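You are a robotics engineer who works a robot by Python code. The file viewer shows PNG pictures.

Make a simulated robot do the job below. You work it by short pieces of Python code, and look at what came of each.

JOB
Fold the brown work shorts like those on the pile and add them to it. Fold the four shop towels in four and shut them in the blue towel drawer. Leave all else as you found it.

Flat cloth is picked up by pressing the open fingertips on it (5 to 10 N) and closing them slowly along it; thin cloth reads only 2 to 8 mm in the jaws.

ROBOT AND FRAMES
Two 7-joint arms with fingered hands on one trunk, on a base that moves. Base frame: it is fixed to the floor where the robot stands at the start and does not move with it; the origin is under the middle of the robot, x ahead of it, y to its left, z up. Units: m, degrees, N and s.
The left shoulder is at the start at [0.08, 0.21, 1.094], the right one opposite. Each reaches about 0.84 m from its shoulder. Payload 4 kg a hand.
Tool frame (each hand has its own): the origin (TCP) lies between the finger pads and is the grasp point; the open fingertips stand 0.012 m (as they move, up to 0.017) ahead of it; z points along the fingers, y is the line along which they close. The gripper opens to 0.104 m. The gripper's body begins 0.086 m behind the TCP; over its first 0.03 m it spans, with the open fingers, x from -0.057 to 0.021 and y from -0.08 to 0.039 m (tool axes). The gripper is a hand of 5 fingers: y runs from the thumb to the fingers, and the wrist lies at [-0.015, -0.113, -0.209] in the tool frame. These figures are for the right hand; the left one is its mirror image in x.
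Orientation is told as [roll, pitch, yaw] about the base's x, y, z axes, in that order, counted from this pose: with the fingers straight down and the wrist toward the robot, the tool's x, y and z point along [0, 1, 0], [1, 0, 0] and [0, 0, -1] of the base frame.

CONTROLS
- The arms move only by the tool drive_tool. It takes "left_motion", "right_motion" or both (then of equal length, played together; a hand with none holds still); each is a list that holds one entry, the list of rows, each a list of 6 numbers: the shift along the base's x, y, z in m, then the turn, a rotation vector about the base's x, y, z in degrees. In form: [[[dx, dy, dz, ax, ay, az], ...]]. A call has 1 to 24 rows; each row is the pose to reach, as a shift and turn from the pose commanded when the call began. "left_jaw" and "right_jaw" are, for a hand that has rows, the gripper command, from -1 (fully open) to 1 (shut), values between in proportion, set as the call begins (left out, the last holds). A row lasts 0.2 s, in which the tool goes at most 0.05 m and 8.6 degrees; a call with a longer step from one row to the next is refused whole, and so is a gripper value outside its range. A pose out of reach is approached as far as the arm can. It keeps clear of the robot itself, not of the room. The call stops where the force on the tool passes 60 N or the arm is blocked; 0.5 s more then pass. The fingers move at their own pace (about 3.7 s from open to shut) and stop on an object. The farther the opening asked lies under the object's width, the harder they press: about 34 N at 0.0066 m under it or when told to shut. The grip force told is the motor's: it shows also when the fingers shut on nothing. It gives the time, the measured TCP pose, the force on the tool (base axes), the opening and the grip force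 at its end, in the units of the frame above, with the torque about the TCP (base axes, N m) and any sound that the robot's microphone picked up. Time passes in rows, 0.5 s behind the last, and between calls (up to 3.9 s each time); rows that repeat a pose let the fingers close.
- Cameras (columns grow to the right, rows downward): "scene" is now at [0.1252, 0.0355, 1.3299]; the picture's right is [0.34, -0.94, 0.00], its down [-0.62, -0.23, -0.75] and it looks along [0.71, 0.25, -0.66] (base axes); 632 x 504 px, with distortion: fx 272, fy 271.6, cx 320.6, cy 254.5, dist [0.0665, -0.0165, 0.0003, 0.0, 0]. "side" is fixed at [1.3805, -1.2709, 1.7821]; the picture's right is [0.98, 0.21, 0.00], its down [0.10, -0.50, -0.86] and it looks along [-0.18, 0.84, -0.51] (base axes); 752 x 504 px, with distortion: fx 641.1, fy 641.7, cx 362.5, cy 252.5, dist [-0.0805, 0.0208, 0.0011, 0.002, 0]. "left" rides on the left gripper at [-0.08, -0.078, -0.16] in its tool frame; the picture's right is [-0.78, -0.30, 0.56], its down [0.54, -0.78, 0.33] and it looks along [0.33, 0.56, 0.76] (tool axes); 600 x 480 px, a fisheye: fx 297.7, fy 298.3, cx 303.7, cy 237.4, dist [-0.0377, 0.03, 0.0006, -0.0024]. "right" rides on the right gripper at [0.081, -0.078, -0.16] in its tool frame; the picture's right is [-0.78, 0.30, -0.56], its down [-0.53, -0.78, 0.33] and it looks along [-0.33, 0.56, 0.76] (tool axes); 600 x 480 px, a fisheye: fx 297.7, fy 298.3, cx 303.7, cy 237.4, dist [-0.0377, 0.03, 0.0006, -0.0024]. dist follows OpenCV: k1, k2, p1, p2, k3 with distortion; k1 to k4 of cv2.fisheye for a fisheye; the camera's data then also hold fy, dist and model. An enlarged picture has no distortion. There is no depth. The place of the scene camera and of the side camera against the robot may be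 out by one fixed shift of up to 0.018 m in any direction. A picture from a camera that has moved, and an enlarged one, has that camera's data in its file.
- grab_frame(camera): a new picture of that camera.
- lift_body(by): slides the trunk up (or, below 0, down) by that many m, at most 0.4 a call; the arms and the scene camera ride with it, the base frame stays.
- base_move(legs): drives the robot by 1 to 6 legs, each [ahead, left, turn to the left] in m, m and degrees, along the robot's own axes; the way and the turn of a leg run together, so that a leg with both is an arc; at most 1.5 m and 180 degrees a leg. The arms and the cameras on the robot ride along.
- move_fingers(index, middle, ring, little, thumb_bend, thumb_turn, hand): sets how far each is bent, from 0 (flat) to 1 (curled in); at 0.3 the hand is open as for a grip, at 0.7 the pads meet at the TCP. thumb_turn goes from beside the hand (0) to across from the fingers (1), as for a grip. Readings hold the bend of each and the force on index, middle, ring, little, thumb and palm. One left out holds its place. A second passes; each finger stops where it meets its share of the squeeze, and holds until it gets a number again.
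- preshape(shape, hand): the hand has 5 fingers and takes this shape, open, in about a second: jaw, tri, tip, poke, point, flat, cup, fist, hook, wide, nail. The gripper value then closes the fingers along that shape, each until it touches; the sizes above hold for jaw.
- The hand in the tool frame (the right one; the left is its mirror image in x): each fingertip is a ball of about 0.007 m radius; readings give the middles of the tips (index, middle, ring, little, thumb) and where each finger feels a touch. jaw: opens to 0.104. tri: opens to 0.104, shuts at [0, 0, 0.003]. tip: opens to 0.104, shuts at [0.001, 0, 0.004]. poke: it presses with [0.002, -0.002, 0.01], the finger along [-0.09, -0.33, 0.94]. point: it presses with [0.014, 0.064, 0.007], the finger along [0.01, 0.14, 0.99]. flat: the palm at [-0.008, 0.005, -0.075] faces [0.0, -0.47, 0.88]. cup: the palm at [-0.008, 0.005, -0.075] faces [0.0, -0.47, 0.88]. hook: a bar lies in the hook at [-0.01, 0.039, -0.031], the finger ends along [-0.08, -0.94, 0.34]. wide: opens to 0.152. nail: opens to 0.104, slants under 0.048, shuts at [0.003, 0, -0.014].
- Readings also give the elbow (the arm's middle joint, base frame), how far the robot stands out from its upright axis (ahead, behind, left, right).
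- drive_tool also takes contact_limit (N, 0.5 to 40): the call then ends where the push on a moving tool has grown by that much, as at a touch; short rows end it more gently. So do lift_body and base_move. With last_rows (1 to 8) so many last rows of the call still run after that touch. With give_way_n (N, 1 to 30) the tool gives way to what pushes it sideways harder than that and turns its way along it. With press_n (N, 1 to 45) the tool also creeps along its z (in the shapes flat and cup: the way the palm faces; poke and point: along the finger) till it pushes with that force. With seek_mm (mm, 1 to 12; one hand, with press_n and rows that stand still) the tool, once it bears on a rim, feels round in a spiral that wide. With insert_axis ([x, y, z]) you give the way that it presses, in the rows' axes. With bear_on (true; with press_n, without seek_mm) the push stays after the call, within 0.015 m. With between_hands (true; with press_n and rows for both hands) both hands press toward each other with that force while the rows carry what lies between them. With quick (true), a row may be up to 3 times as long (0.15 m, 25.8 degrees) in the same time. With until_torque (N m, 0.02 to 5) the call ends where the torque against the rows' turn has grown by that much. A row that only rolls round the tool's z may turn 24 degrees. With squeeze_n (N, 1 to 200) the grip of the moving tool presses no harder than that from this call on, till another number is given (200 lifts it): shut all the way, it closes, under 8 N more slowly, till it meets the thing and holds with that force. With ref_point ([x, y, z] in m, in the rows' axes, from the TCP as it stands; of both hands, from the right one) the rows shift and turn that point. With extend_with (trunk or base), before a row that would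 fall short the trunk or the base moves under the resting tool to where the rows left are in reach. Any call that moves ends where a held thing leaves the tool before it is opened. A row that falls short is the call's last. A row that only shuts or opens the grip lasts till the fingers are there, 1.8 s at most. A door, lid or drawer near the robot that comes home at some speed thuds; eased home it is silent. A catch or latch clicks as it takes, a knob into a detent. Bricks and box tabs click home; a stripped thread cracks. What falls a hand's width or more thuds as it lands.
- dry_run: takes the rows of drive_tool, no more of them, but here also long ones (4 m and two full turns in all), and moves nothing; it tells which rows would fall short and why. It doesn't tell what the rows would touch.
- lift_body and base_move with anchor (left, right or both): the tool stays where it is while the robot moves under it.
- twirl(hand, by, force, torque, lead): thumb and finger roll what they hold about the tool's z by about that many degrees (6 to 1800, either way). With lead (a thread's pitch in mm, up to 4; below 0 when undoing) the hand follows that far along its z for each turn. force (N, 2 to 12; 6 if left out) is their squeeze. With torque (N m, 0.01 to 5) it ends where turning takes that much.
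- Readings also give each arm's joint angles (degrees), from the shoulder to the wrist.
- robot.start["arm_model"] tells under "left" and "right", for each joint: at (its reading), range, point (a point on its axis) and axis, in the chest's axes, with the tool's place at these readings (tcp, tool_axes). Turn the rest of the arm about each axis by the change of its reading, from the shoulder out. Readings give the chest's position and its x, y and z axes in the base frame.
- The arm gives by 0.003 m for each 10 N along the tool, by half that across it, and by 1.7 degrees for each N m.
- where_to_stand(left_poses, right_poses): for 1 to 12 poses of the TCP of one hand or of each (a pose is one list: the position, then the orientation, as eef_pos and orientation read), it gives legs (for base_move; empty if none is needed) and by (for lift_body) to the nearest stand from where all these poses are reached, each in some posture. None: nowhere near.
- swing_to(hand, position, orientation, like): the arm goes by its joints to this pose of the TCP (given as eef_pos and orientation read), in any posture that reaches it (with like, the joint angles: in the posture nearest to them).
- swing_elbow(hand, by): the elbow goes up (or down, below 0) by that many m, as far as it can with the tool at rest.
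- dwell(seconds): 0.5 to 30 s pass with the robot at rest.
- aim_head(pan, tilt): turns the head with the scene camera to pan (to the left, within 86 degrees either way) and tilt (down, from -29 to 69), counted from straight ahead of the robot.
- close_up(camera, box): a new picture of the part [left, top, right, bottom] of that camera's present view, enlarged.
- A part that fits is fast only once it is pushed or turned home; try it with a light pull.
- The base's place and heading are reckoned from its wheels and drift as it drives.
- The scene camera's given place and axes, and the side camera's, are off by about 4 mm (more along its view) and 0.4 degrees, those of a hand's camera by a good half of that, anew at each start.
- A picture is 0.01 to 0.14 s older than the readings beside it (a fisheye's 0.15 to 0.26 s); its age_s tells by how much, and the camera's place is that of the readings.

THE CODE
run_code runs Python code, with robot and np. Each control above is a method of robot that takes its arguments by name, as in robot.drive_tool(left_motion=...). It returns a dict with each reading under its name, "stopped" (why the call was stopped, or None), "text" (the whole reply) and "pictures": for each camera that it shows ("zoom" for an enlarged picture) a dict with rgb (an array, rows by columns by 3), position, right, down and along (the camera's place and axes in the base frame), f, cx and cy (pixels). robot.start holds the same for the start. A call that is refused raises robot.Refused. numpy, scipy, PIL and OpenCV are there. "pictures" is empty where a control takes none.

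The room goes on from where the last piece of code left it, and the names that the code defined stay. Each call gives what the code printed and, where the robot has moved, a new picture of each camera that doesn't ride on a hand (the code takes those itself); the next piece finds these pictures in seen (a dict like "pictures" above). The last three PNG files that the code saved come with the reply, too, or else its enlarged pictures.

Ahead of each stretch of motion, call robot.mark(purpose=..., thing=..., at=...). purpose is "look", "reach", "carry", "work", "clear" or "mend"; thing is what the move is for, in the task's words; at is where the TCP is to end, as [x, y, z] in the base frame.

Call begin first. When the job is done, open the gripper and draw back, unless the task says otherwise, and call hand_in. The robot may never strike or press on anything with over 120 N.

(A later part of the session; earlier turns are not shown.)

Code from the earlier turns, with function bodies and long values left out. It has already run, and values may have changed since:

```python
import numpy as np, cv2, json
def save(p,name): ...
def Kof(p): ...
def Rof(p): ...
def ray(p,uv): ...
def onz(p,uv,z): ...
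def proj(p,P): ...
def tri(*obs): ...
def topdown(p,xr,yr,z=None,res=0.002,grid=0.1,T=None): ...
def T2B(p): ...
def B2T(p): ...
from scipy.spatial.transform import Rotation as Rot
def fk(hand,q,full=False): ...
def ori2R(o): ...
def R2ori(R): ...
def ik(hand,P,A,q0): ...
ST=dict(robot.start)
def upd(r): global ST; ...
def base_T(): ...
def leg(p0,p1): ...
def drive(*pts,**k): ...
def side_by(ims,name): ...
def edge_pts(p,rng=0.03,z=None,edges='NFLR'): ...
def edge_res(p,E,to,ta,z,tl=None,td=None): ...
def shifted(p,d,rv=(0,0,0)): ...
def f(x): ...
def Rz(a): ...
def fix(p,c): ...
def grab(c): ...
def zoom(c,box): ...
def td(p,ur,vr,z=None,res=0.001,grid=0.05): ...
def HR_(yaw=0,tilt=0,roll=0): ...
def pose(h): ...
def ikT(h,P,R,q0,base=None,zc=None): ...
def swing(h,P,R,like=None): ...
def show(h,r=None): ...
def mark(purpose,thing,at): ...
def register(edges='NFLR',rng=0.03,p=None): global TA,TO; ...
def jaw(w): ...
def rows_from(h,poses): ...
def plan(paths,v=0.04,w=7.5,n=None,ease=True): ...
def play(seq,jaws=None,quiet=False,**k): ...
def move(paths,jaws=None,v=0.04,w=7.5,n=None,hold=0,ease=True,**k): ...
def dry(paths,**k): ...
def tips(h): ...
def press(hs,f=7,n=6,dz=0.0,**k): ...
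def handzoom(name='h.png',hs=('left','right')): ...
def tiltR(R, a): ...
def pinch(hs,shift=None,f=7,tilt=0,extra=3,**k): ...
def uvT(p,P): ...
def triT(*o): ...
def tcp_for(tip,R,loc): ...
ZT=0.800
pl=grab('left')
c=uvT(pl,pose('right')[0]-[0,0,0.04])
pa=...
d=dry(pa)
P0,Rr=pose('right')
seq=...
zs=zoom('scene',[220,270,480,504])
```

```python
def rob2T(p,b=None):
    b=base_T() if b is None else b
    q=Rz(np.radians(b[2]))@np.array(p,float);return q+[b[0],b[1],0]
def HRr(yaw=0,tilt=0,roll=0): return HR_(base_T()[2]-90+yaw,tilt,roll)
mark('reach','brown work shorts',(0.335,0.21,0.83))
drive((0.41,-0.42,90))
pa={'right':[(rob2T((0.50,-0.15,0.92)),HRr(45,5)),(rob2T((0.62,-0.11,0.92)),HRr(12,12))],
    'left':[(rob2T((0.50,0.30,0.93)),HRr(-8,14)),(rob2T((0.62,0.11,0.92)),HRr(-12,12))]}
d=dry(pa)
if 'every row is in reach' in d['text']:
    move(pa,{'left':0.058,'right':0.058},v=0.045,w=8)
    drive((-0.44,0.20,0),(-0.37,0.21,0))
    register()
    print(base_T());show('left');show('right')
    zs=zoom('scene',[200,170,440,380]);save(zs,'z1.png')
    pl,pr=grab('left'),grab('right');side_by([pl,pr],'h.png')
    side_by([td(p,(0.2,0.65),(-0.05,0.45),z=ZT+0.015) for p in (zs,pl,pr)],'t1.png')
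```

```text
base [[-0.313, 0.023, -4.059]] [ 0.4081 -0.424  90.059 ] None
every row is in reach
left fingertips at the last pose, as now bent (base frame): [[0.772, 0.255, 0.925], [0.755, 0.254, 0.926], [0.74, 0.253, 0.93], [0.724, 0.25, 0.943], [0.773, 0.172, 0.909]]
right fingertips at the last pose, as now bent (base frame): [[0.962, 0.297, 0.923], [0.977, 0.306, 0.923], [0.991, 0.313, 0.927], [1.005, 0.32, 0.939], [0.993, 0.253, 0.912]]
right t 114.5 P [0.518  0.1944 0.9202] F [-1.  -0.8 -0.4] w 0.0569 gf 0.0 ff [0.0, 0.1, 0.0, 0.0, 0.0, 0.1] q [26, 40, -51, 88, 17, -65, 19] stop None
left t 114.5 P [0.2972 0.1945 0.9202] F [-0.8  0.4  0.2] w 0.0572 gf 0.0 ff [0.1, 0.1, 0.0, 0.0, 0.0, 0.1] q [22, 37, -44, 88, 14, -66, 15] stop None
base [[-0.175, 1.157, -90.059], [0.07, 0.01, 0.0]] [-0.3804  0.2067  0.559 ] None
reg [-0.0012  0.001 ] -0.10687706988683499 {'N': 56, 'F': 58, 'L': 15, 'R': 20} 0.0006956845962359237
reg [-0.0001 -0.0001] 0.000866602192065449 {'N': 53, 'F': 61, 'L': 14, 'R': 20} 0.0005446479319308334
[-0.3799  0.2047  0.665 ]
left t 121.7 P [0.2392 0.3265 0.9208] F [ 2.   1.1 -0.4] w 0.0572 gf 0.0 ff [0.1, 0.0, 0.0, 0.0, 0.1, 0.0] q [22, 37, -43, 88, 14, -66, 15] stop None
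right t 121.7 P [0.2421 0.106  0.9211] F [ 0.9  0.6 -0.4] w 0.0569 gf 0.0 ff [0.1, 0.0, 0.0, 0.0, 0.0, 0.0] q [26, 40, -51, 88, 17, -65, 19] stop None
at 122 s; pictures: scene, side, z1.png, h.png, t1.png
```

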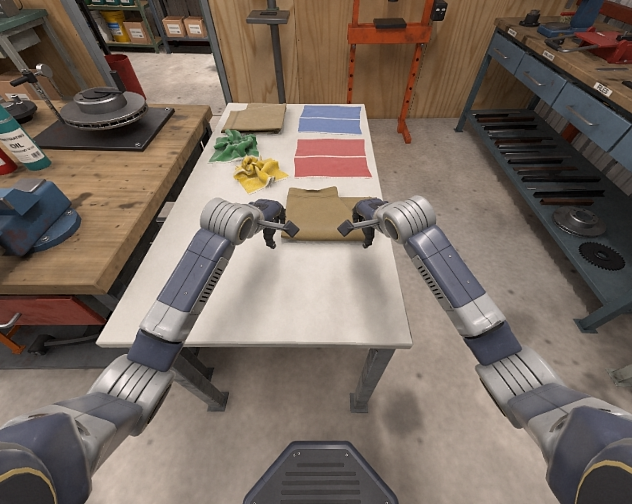

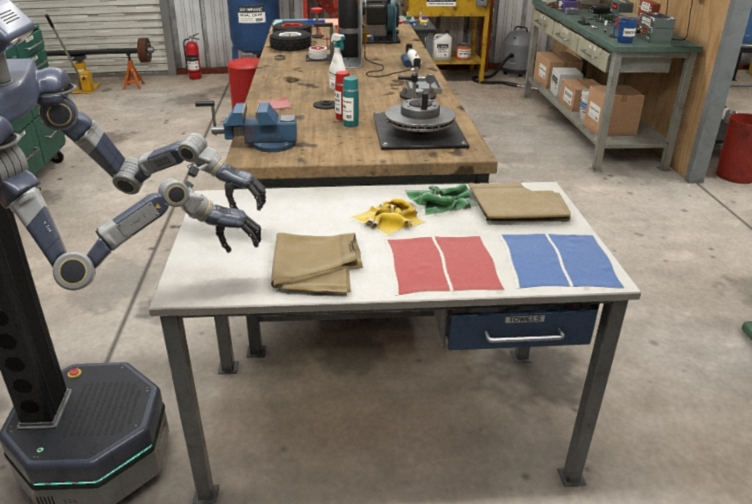

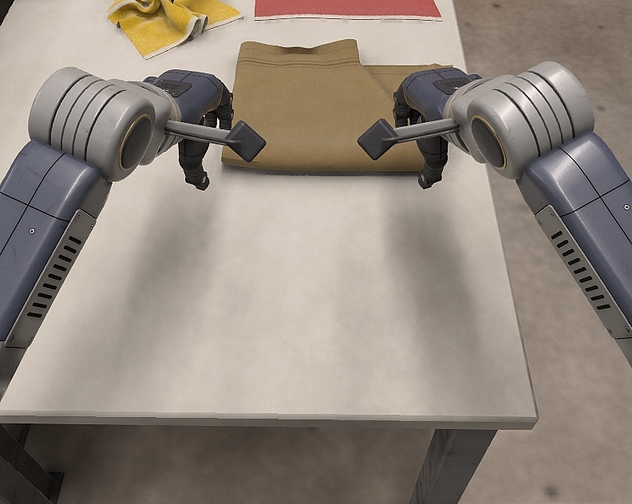

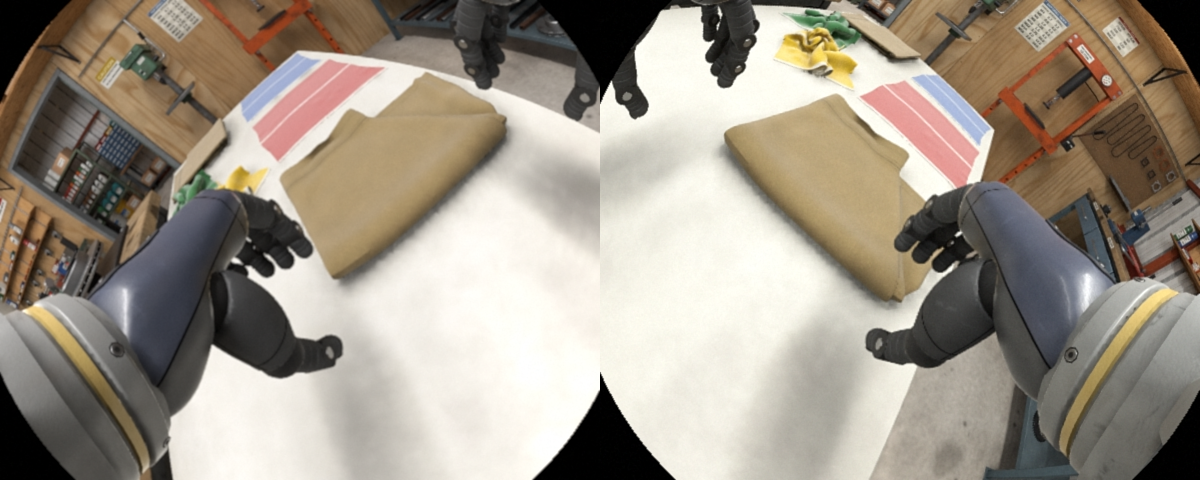

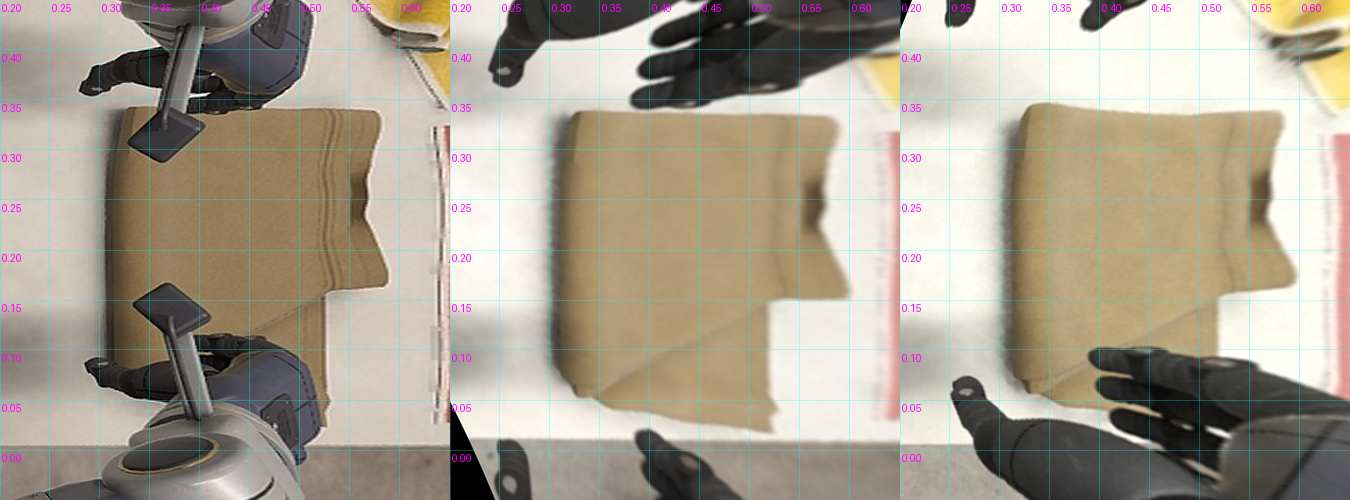

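```python
def sx(h): return 1 if h=='left' else -1
def scoop_pose(h,F,yaw,w,zt,cap=35,roll=0):
    d=w+0.015
    tilt=min(cap,np.degrees(np.arcsin(np.clip((F[2]-zt-0.001)/d,-1,1))))
    R=HR_(yaw,tilt,roll)
    P=np.array(F)-R@np.array([0.002*sx(h),d/2,0.004])
    zth=(P+R@np.array([0,-d/2,0.003]))[2]
    return P,R
FF={'left':np.array([0.374,0.298,0.821]),'right':np.array([0.374,0.127,0.821])};YW={'left':-102,'right':-78}
w0=0.057
pa={}
for h in FF:
    P,R=scoop_pose(h,FF[h],YW[h],w0,0.8085);pa[h]=[(P+[-0.012,0,0.04],R),(P,R)]
d=dry(pa)
mark('reach','brown work shorts',pa['right'][-1][0])
move(pa,v=0.025)
print(tips('left'),tips('right'))
handzoom()
```

```text
every row is in reach
left fingertips at the last pose, as now bent (base frame): [[0.814, 0.327, 0.821], [0.812, 0.344, 0.821], [0.811, 0.36, 0.825], [0.81, 0.376, 0.837], [0.741, 0.327, 0.81]]
right fingertips at the last pose, as now bent (base frame): [[0.858, 0.179, 0.821], [0.866, 0.164, 0.821], [0.874, 0.149, 0.826], [0.881, 0.137, 0.838], [0.797, 0.139, 0.811]]
left t 124.2 P [0.3386 0.3037 0.8189] F [0.9 0.9 0.5] w 0.0569 gf 0.0 ff [0.1, 0.0, 0.0, 0.0, 0.0, 0.0] q [6, 50, -40, 44, 21, -41, 11] stop None
right t 124.2 P [0.3383 0.1215 0.8192] F [ 0.5  0.2 -1.4] w 0.0569 gf 0.1 ff [0.0, 0.0, 0.0, 0.0, 0.1, 0.1] q [10, 50, -46, 46, 22, -41, 17] stop None
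[[0.3727 0.2901 0.8203]
 [0.3764 0.307  0.8212]
 [0.3803 0.3227 0.825 ]
 [0.3837 0.3381 0.8375]
 [0.304  0.3108 0.81  ]] [[0.3722 0.1354 0.8215]
 [0.3766 0.1176 0.8211]
 [0.3795 0.1015 0.8252]
 [0.383  0.0886 0.8363]
 [0.3029 0.114  0.8107]]
at 124 s; pictures: scene, side, h.png
```

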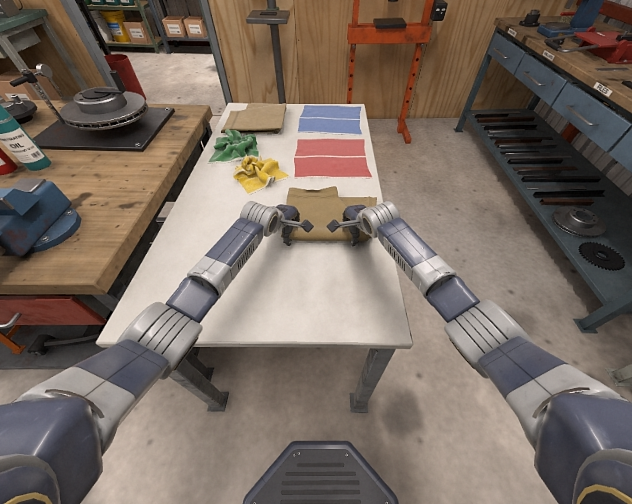

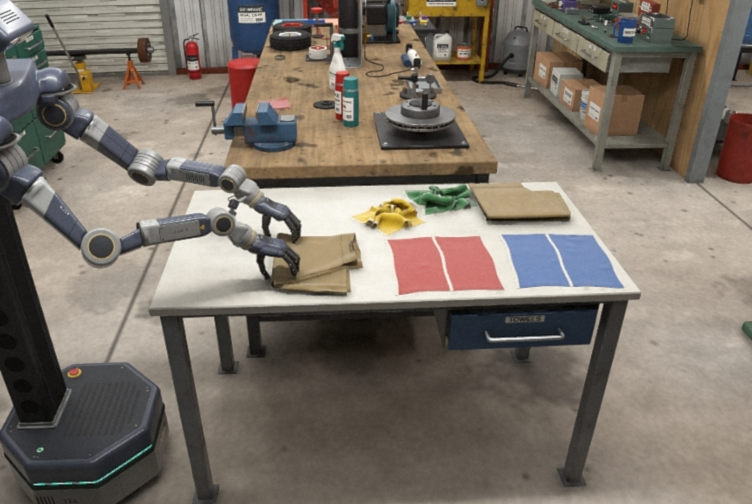

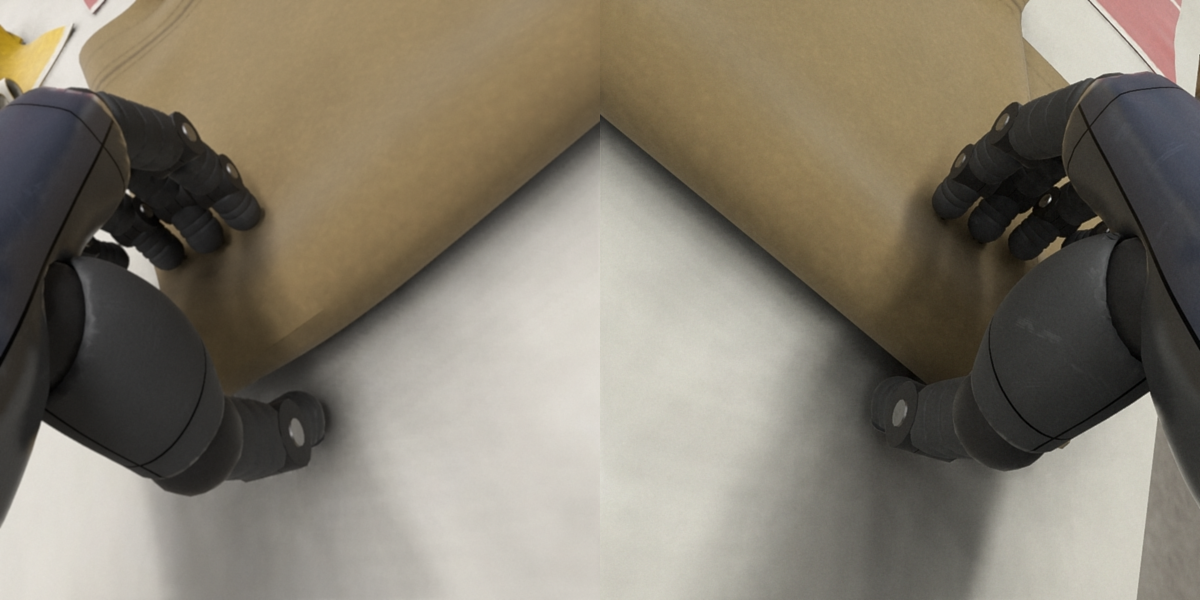

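```python
def scoop(FF,YW,zt,cap=35,extra=3,wmin=0.004,**k):
    seq={}
    ws={h:ST[h+'_gripper_width'] for h in FF};n=int(np.ceil(max(ws.values())/0.0056))
    for h in FF:
        L=[];tl=None
        for i in range(n+extra):
            w=max(ws[h]-0.0056*(i+1),wmin);L.append(scoop_pose(h,FF[h],YW[h],w,zt,cap))
        seq[h]=L
    return play(seq,{h:0 for h in FF},**k)
for h in FF: FF[h][2]=0.8185
mark('work','brown work shorts',(0.363,0.125,0.817))
r=scoop(FF,YW,0.8068,cap=32)
print(tips('left'),tips('right'))
handzoom()
save(zoom('side',[230,200,380,310]),'z2.png')
```

```text
left t 127.6 P [0.364  0.2969 0.8212] F [ 2.5 -1.1  5.2] w 0.0 gf 34.2 ff [0.0, 0.0, 0.1, 0.0, 0.0, 0.1] q [5, 40, -32, 44, 0, -11, 21] stop None
right t 127.6 P [0.3632 0.1286 0.8211] F [-0.4  1.8  5.7] w 0.0 gf 33.7 ff [0.1, 0.0, 0.0, 0.0, 0.0, 0.0] q [8, 40, -38, 46, -8, -13, 33] stop None
[[0.3715 0.2876 0.8205]
 [0.374  0.3076 0.8202]
 [0.3714 0.3245 0.8207]
 [0.3688 0.34   0.8322]
 [0.3553 0.2981 0.8125]] [[0.3684 0.1375 0.8194]
 [0.3725 0.1187 0.8194]
 [0.3706 0.1011 0.8212]
 [0.3676 0.086  0.832 ]
 [0.3531 0.1278 0.8119]]
at 128 s; pictures: scene, side, h.png, z2.png
```

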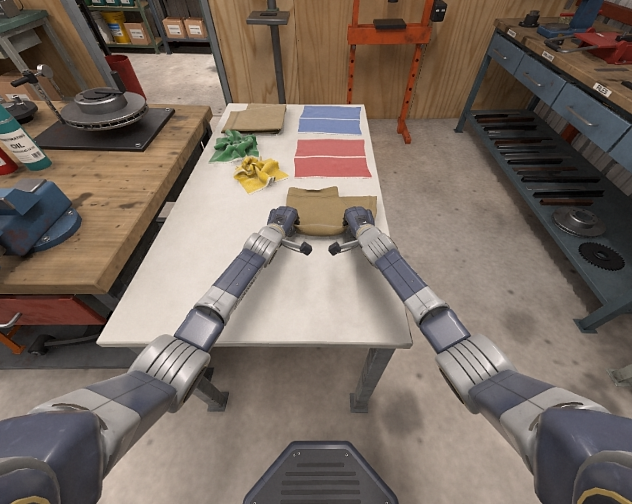

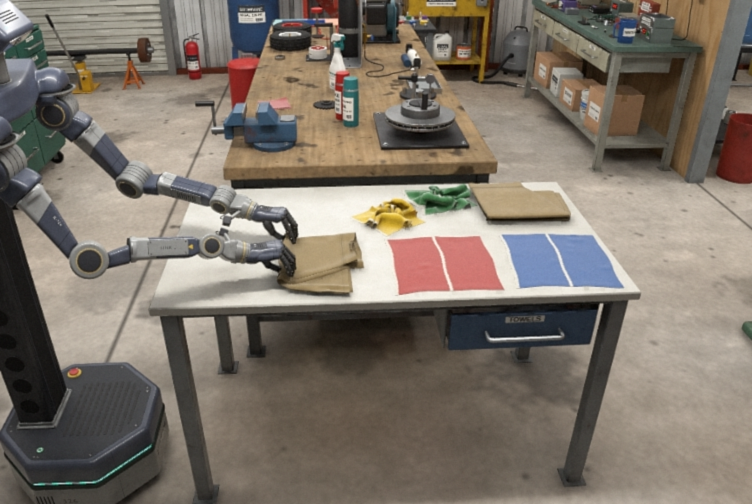

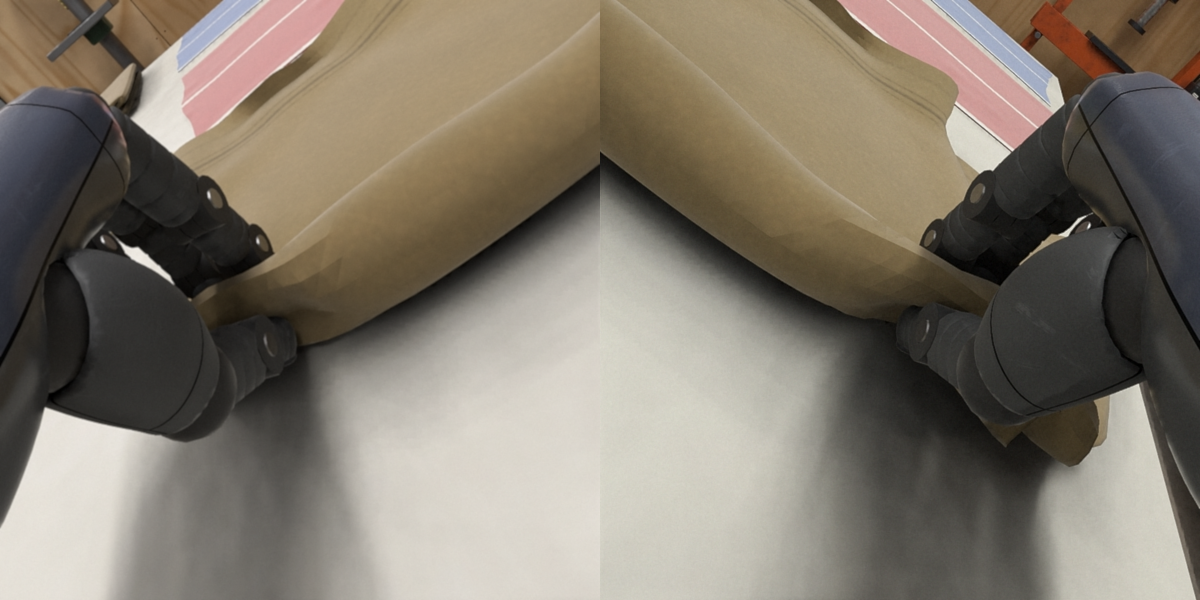

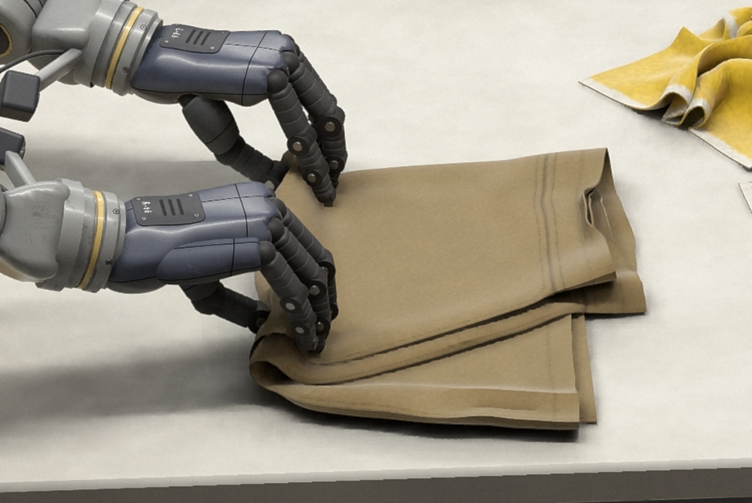

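```python
def rotR(R,axis,deg): return Rot.from_rotvec(np.array(axis,float)/np.linalg.norm(axis)*deg,degrees=True).as_matrix()@R
pa={}
for h in('left','right'):
    P,R=pose(h);dv=0.002*sx(h)
    pa[h]=[(P+[0.005,dv,0.05],R),(P+[0.04,dv,0.16],rotR(R,(0,-1,0),3)),(P+[0.06,dv,0.285],rotR(R,(0,-1,0),8))]
d=dry(pa)
mark('carry','brown work shorts',(1.2,0.46,0.86))
if 'every row is in reach' in d['text']:
    move(pa,v=0.028)
    save(zoom('side',[200,110,440,310]),'z2.png')
    save(zoom('scene',[200,110,440,310]),'z1.png')
```

```text
every row is in reach
left fingertips at the last pose, as now bent (base frame): [[0.869, 0.345, 1.103], [0.866, 0.363, 1.102], [0.857, 0.379, 1.103], [0.85, 0.393, 1.114], [0.852, 0.35, 1.092]]
right fingertips at the last pose, as now bent (base frame): [[0.913, 0.193, 1.101], [0.921, 0.178, 1.102], [0.924, 0.16, 1.104], [0.924, 0.144, 1.114], [0.902, 0.18, 1.092]]
left t 130.7 P [0.4237 0.2999 1.1021] F [ 2.6 -1.1 -1.4] w 0.0 gf 34.3 ff [0.0, 0.0, 0.0, 0.0, 0.1, 0.0] q [9, 64, -38, 57, 16, -36, 17] stop None
right t 130.7 P [0.4238 0.1255 1.1022] F [-0.4  2.  -1.6] w 0.0 gf 33.6 ff [0.0, 0.0, 0.0, 0.0, 0.0, 0.1] q [12, 65, -43, 58, 16, -36, 23] stop None
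at 133 s; pictures: scene, side, z2.png, z1.png
```

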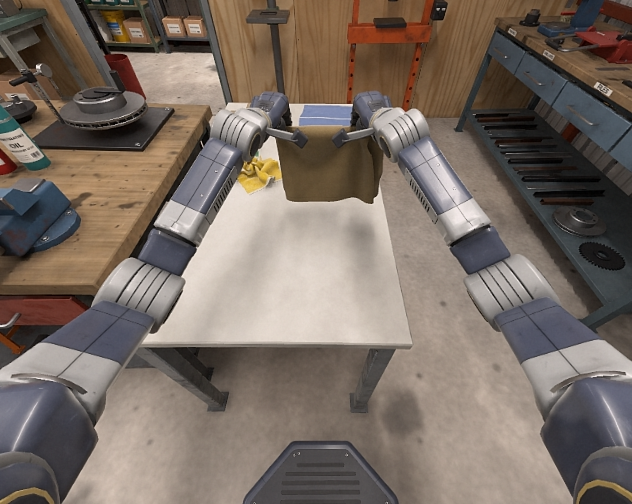

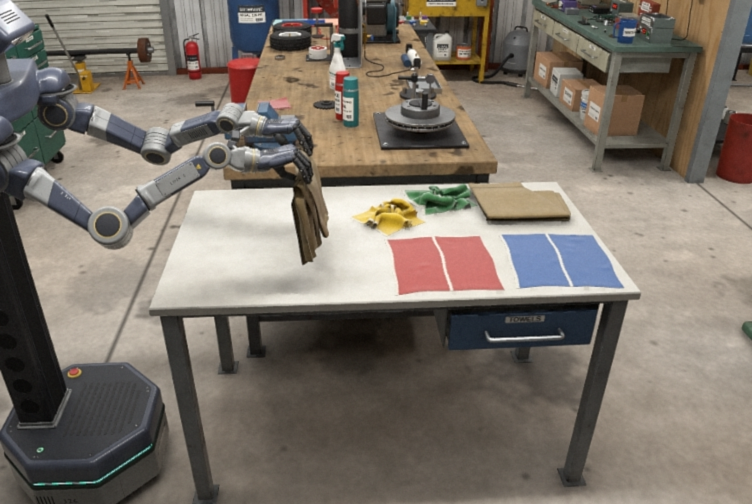

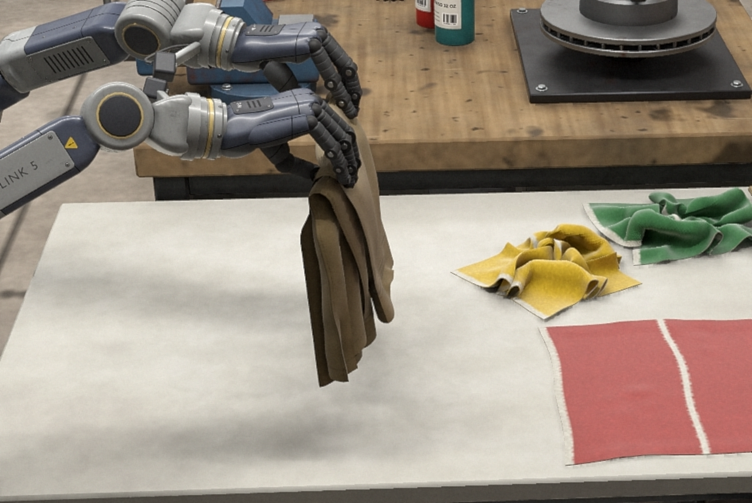

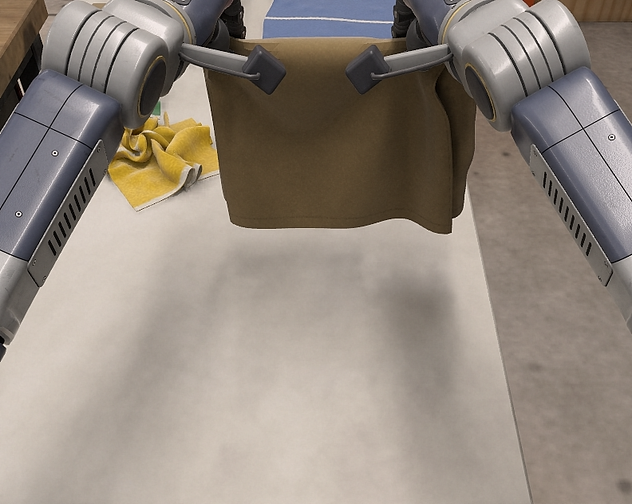

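```python
za=zoom('side',[200,110,440,310]);zb=zoom('scene',[200,110,440,310])
print(triT((za,(320,386)),(zb,(452,233))))
mark('carry','brown work shorts',(1.12,0.55,1.1))
drive((-0.47,0.14,4),(0.38,-0.45,84),(0.92,-0.40,77),(0.93,-0.22,77))
register(rng=0.04)
print(base_T());show('left');show('right')
ps=grab('scene');zs=zoom('scene',[200,130,460,340]);save(zs,'z1.png')
save(zoom('side',[420,100,640,290]),'z2.png')
td(zs,(0.85,1.4),(0.3,0.8),z=0.83).save('t1.png')
```

```text
(array([0.3958, 0.059 , 0.8925]), array([0.0011, 0.0011]))
base [[-0.093, -0.061, 3.335], [0.219, -1.102, 80.0], [0.139, -0.525, -7.0], [0.178, 0.031, 0.0]] [ 0.9389 -0.1981 77.765 ] None
reg [ 0.0126 -0.0022] -0.17420200536595998 {'N': 29, 'F': 30, 'L': 0, 'R': 24} 0.0007239795427771978
reg [ 0.0004 -0.0005] 0.036310987348482225 {'N': 33, 'F': 27, 'L': 0, 'R': 24} 0.0009122921816961949
[ 0.9277 -0.1895 77.9029]
left t 145.0 P [1.0154 0.6106 1.1016] F [ 0.5  1.5 -2. ] w 0.0 gf 34.0 ff [0.1, 0.1, 0.0, 0.0, 0.1, 0.1] q [9, 64, -38, 57, 16, -36, 17] stop None
right t 145.0 P [1.1857 0.5715 1.1023] F [-3.3 -1.5 -2.8] w 0.0 gf 34.0 ff [0.0, 0.0, 0.0, 0.0, 0.1, 0.0] q [12, 65, -43, 58, 16, -37, 23] stop None
at 148 s; pictures: scene, side, z1.png, z2.png, t1.png
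```

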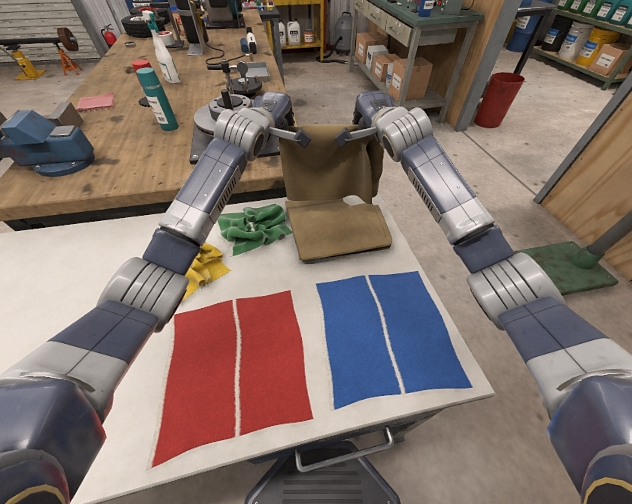

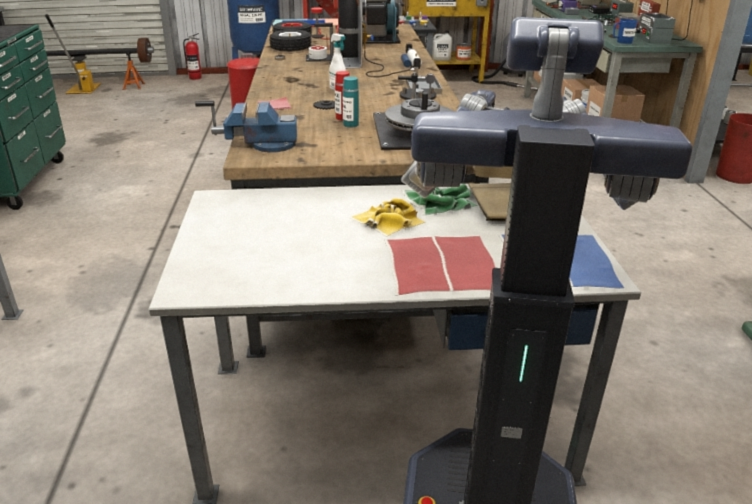

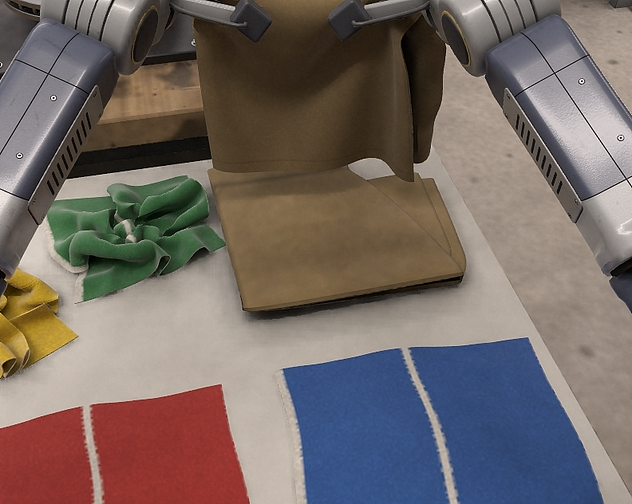

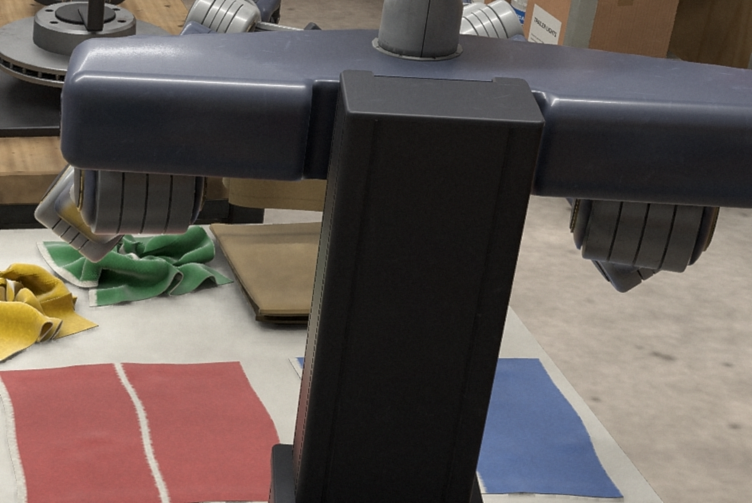

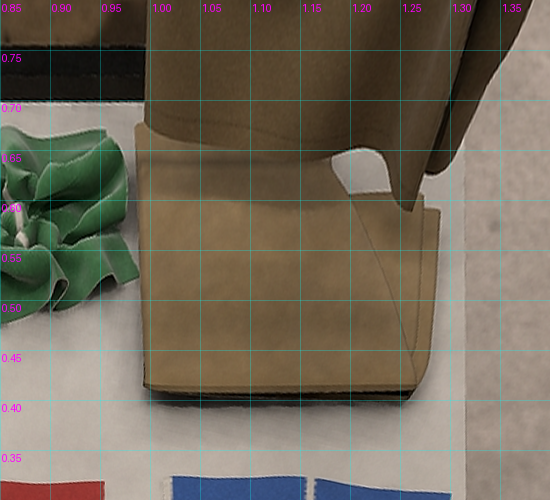

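```python
drive((0.935,-0.108,79))
register(rng=0.02)
PLc,RLc=pose('left');PRc,RRc=pose('right')
ang=np.degrees(np.arctan2(*(PRc-PLc)[[1,0]]));half=np.linalg.norm((PRc-PLc)[:2])/2
print(PLc,PRc,ang,half)
RLa,RRa=rotR(RLc,(0,0,1),-ang),rotR(RRc,(0,0,1),-ang)
uc=1.115
def lay(v,z,dt=0): return {'left':((uc-half,v,z),rotR(RLa,(1,0,0),dt)),'right':((uc+half,v,z),rotR(RRa,(1,0,0),dt))}
W=[lay(0.705,1.065),lay(0.66,1.015),lay(0.59,0.945),lay(0.53,0.89),lay(0.49,0.868)]
pa={h:[w[h] for w in W] for h in('left','right')}
d=dry(pa)
if 'every row is in reach' in d['text']:
    mark('carry','brown work shorts',(1.2,0.46,0.855))
    move(pa,v=0.022,w=4)
    zs=zoom('scene',[210,170,470,380]);save(zs,'z1.png')
    td(zs,(0.85,1.4),(0.3,0.8),z=0.84).save('t1.png')
    side_by([grab('left'),grab('right')],'h.png')
```

```text
base [[0.081, 0.009, 1.097]] [ 0.9331 -0.1112 79.1029] None
reg [ 0.0014 -0.0002] 0.1910359006565711 {'N': 10, 'F': 28, 'L': 0, 'R': 33} 0.0005166018816917806
reg [-0.0002  0.0003] -0.019690886395960217 {'N': 12, 'F': 28, 'L': 0, 'R': 33} 0.0005549384271243407
[1.0088 0.6915 1.1017] [1.1796 0.6551 1.1024] -12.036399997499117 0.0873230353343264
every row is in reach
left fingertips at the last pose, as now bent (base frame): [[1.406, 0.711, 0.868], [1.388, 0.709, 0.868], [1.372, 0.699, 0.869], [1.357, 0.692, 0.88], [1.399, 0.695, 0.859]]
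right fingertips at the last pose, as now bent (base frame): [[1.557, 0.757, 0.868], [1.573, 0.763, 0.867], [1.591, 0.764, 0.869], [1.606, 0.767, 0.88], [1.567, 0.744, 0.859]]
left t 155.9 P [1.028  0.49   0.8679] F [ 1.7  1.8 -0.6] w 0.0 gf 34.5 ff [0.1, 0.0, 0.0, 0.1, 0.0, 0.0] q [0, 16, -38, 80, -56, -40, 67] stop None
right t 155.9 P [1.2022 0.4899 0.8682] F [ 0.1  0.6 -0.7] w 0.0 gf 34.4 ff [0.1, 0.0, 0.0, 0.0, 0.0, 0.0] q [51, 29, -70, 77, 61, -14, -37] stop None
at 156 s; pictures: scene, side, z1.png, t1.png, h.png
```

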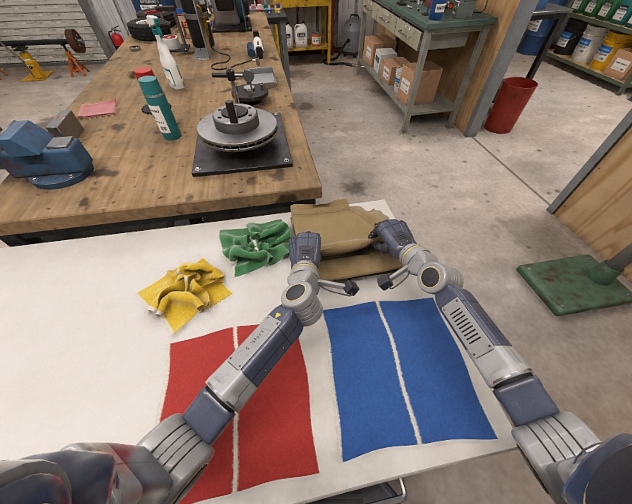

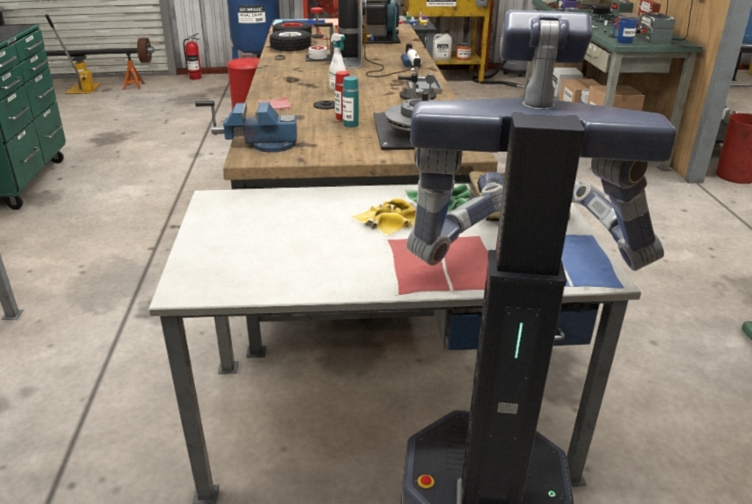

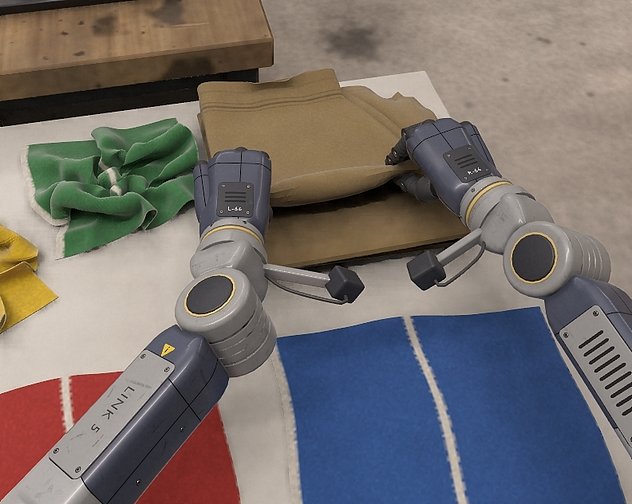

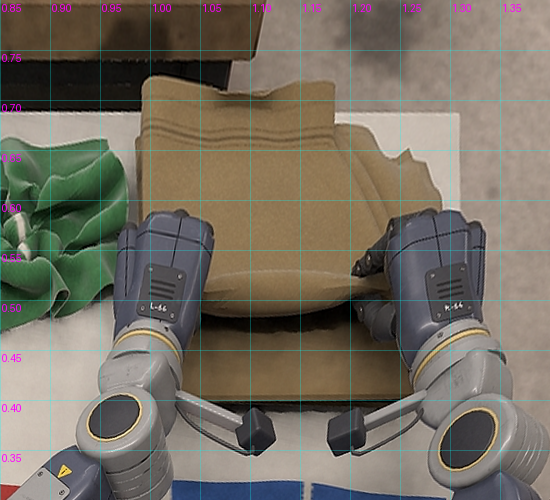

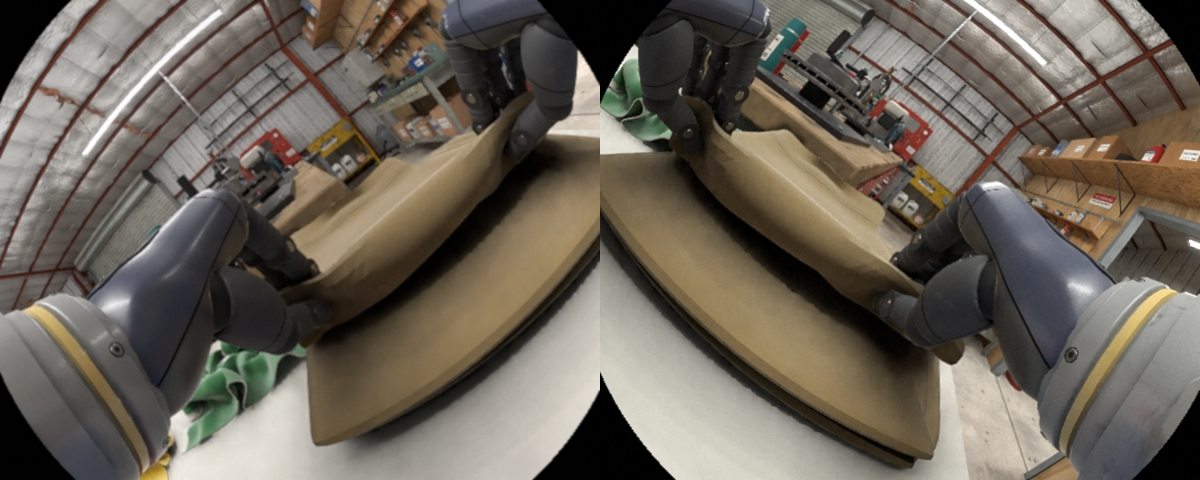

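```python
W=[lay(0.47,0.858,-2),lay(0.452,0.853,-4)]
move({h:[w[h] for w in W] for h in('left','right')},v=0.014,w=3)
mark('clear','brown work shorts',(1.2,0.36,0.94))
# open with the fingers staying, thumbs sliding out backward
seq={}
for h in('left','right'):
    P,R=pose(h);L=[]
    for i in range(8):
        w=0.0056*(i+1);Ri=tiltR(R,-2.2*(i+1))
        F=P+R@[0,0.0075,0.004]+[0,0,0.0012*(i+1)]
        L.append((F-Ri@[0,0.0075+w/2,0.004],Ri))
    seq[h]=L
play(seq,{'left':0.05,'right':0.05})
print(tips('left'),tips('right'))
PLc,RLc=pose('left');PRc,RRc=pose('right')
move({'left':[(PLc+[0,-0.01,0.035],None),(PLc+[-0.06,-0.06,0.10],HR_(-8,12))],'right':[(PRc+[0,-0.01,0.035],None),(PRc+[0.07,-0.06,0.10],HR_(8,12))]},v=0.03)
zs=zoom('scene',[260,180,430,310]);save(zs,'z1.png')
td(zs,(0.9,1.4),(0.33,0.78),z=0.845,res=0.0008).save('t1.png')
side_by([grab('left'),grab('right')],'h.png')
```

```text
left t 157.7 P [1.0275 0.4521 0.8559] F [1.1 5.4 3.6] w 0.0 gf 34.3 ff [0.1, 0.0, 0.0, 0.1, 0.0, 0.0] q [-1, 11, -38, 85, -54, -44, 64] stop None
right t 157.7 P [1.2026 0.4521 0.855 ] F [-0.4  2.4  2.4] w 0.0 gf 34.3 ff [0.0, 0.0, 0.1, 0.0, 0.0, 0.0] q [60, 22, -71, 84, 55, -22, -37] stop None
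left t 160.3 P [1.0238 0.4308 0.8584] F [ 0.1  1.  -0.2] w 0.0499 gf 0.1 ff [0.0, 0.0, 0.0, 0.0, 0.0, 0.1] q [-2, 18, -36, 90, -26, -63, 44] stop None
right t 160.3 P [1.206  0.4306 0.8579] F [-1.8 -0.1 -0.4] w 0.0502 gf 0.1 ff [0.0, 0.0, 0.1, 0.0, 0.1, 0.0] q [50, 27, -62, 89, 33, -47, -12] stop None
[[1.036  0.4607 0.8647]
 [1.0197 0.4639 0.8646]
 [1.0043 0.4662 0.8698]
 [0.9892 0.4664 0.8809]
 [1.0173 0.4011 0.8455]] [[1.193  0.4603 0.8633]
 [1.2104 0.4639 0.8637]
 [1.226  0.4663 0.8683]
 [1.241  0.467  0.8799]
 [1.2125 0.4007 0.8445]]
left t 162.2 P [0.9636 0.3705 0.9585] F [-0.6  1.1  1.9] w 0.0499 gf 0.1 ff [0.1, 0.1, 0.0, 0.0, 0.0, 0.0] q [-2, 20, -32, 115, -18, -92, 33] stop None
right t 162.2 P [1.2772 0.371  0.9573] F [-0.6 -0.5 -1.2] w 0.0502 gf 0.0 ff [0.0, 0.0, 0.0, 0.0, 0.0, 0.0] q [58, 37, -55, 104, 42, -73, -8] stop None
at 162 s; pictures: scene, side, z1.png, t1.png, h.png
```

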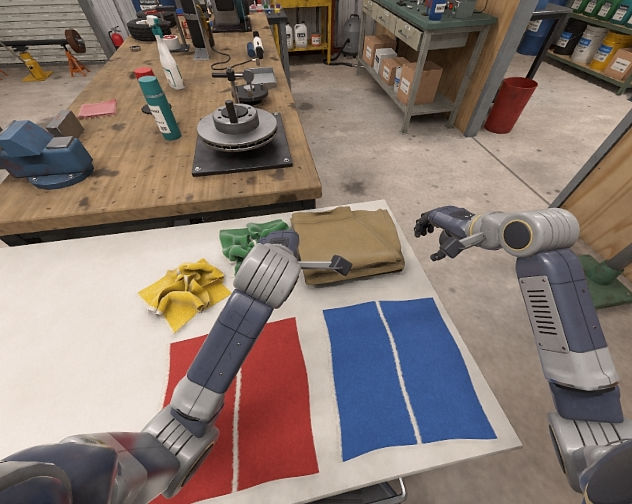

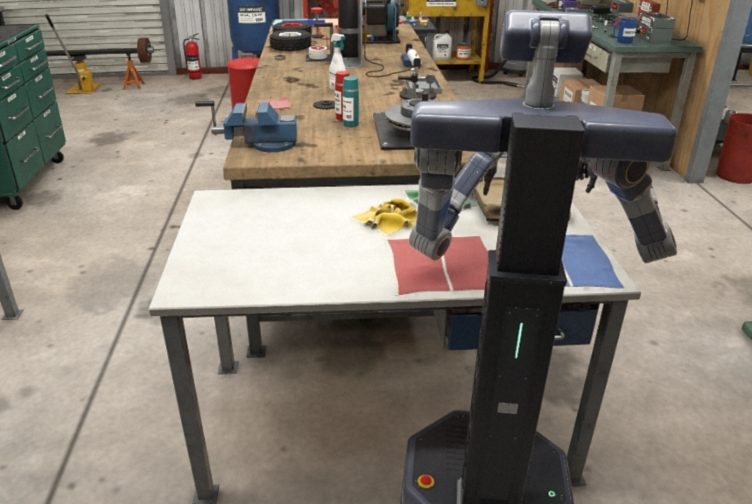

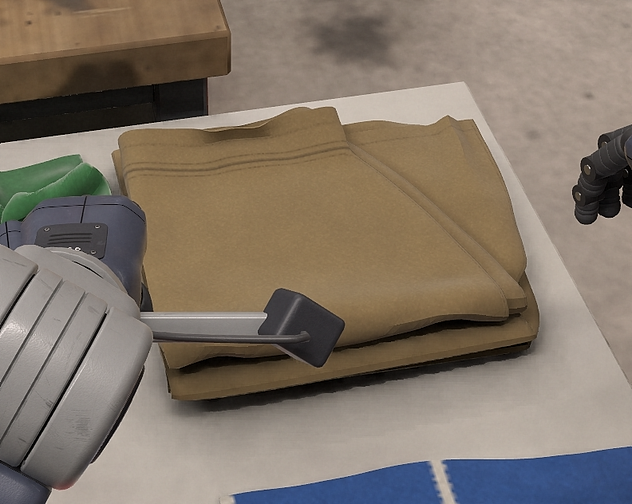

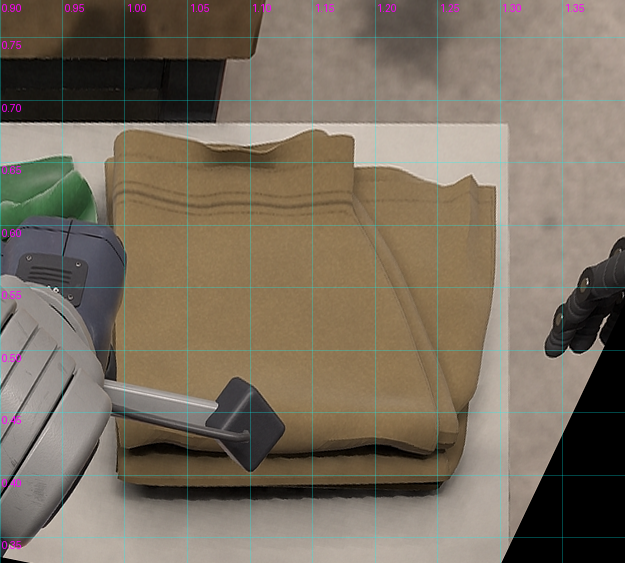

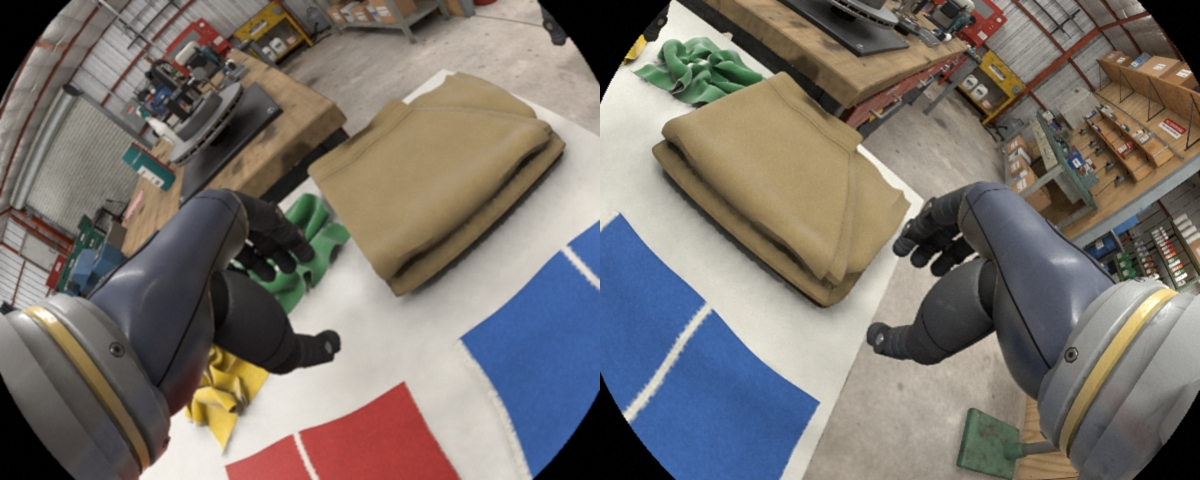

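```python
mark('reach','blue shop towel',(1.27,0.30,0.86))
drive((0.95,-0.37,86),(1.23,-0.36,90))
register()
print(base_T());show('left');show('right')
zs=zoom('scene',[170,220,410,410]);save(zs,'z1.png')
td(zs,(0.9,1.4),(-0.05,0.42),z=0.802,res=0.0007).save('t1.png')
save(zoom('scene',[200,150,380,250]),'z2.png')
```

```text
base [[-0.252, -0.052, 7.068], [0.02, -0.28, 4.0]] [ 1.233  -0.3578 90.1315] None
reg [ 0.0016 -0.0099] 0.2106494517906926 {'N': 29, 'F': 40, 'L': 0, 'R': 35} 0.0007482624618583289
reg [-0.0001  0.0001] -0.009390416560549524 {'N': 30, 'F': 41, 'L': 0, 'R': 35} 0.0009335535684906748
[ 1.2332 -0.3523 89.9303]
left t 166.1 P [1.17   0.1248 0.9584] F [-0.1  1.   0.8] w 0.0499 gf 0.0 ff [0.0, 0.0, 0.0, 0.1, 0.1, 0.1] q [-2, 20, -33, 115, -18, -92, 33] stop None
right t 166.1 P [1.4771 0.1865 0.9572] F [0.4 0.2 0.7] w 0.0502 gf 0.0 ff [0.0, 0.0, 0.0, 0.0, 0.0, 0.0] q [58, 37, -55, 104, 42, -73, -8] stop None
at 166 s; pictures: scene, side, z1.png, t1.png, z2.png
```

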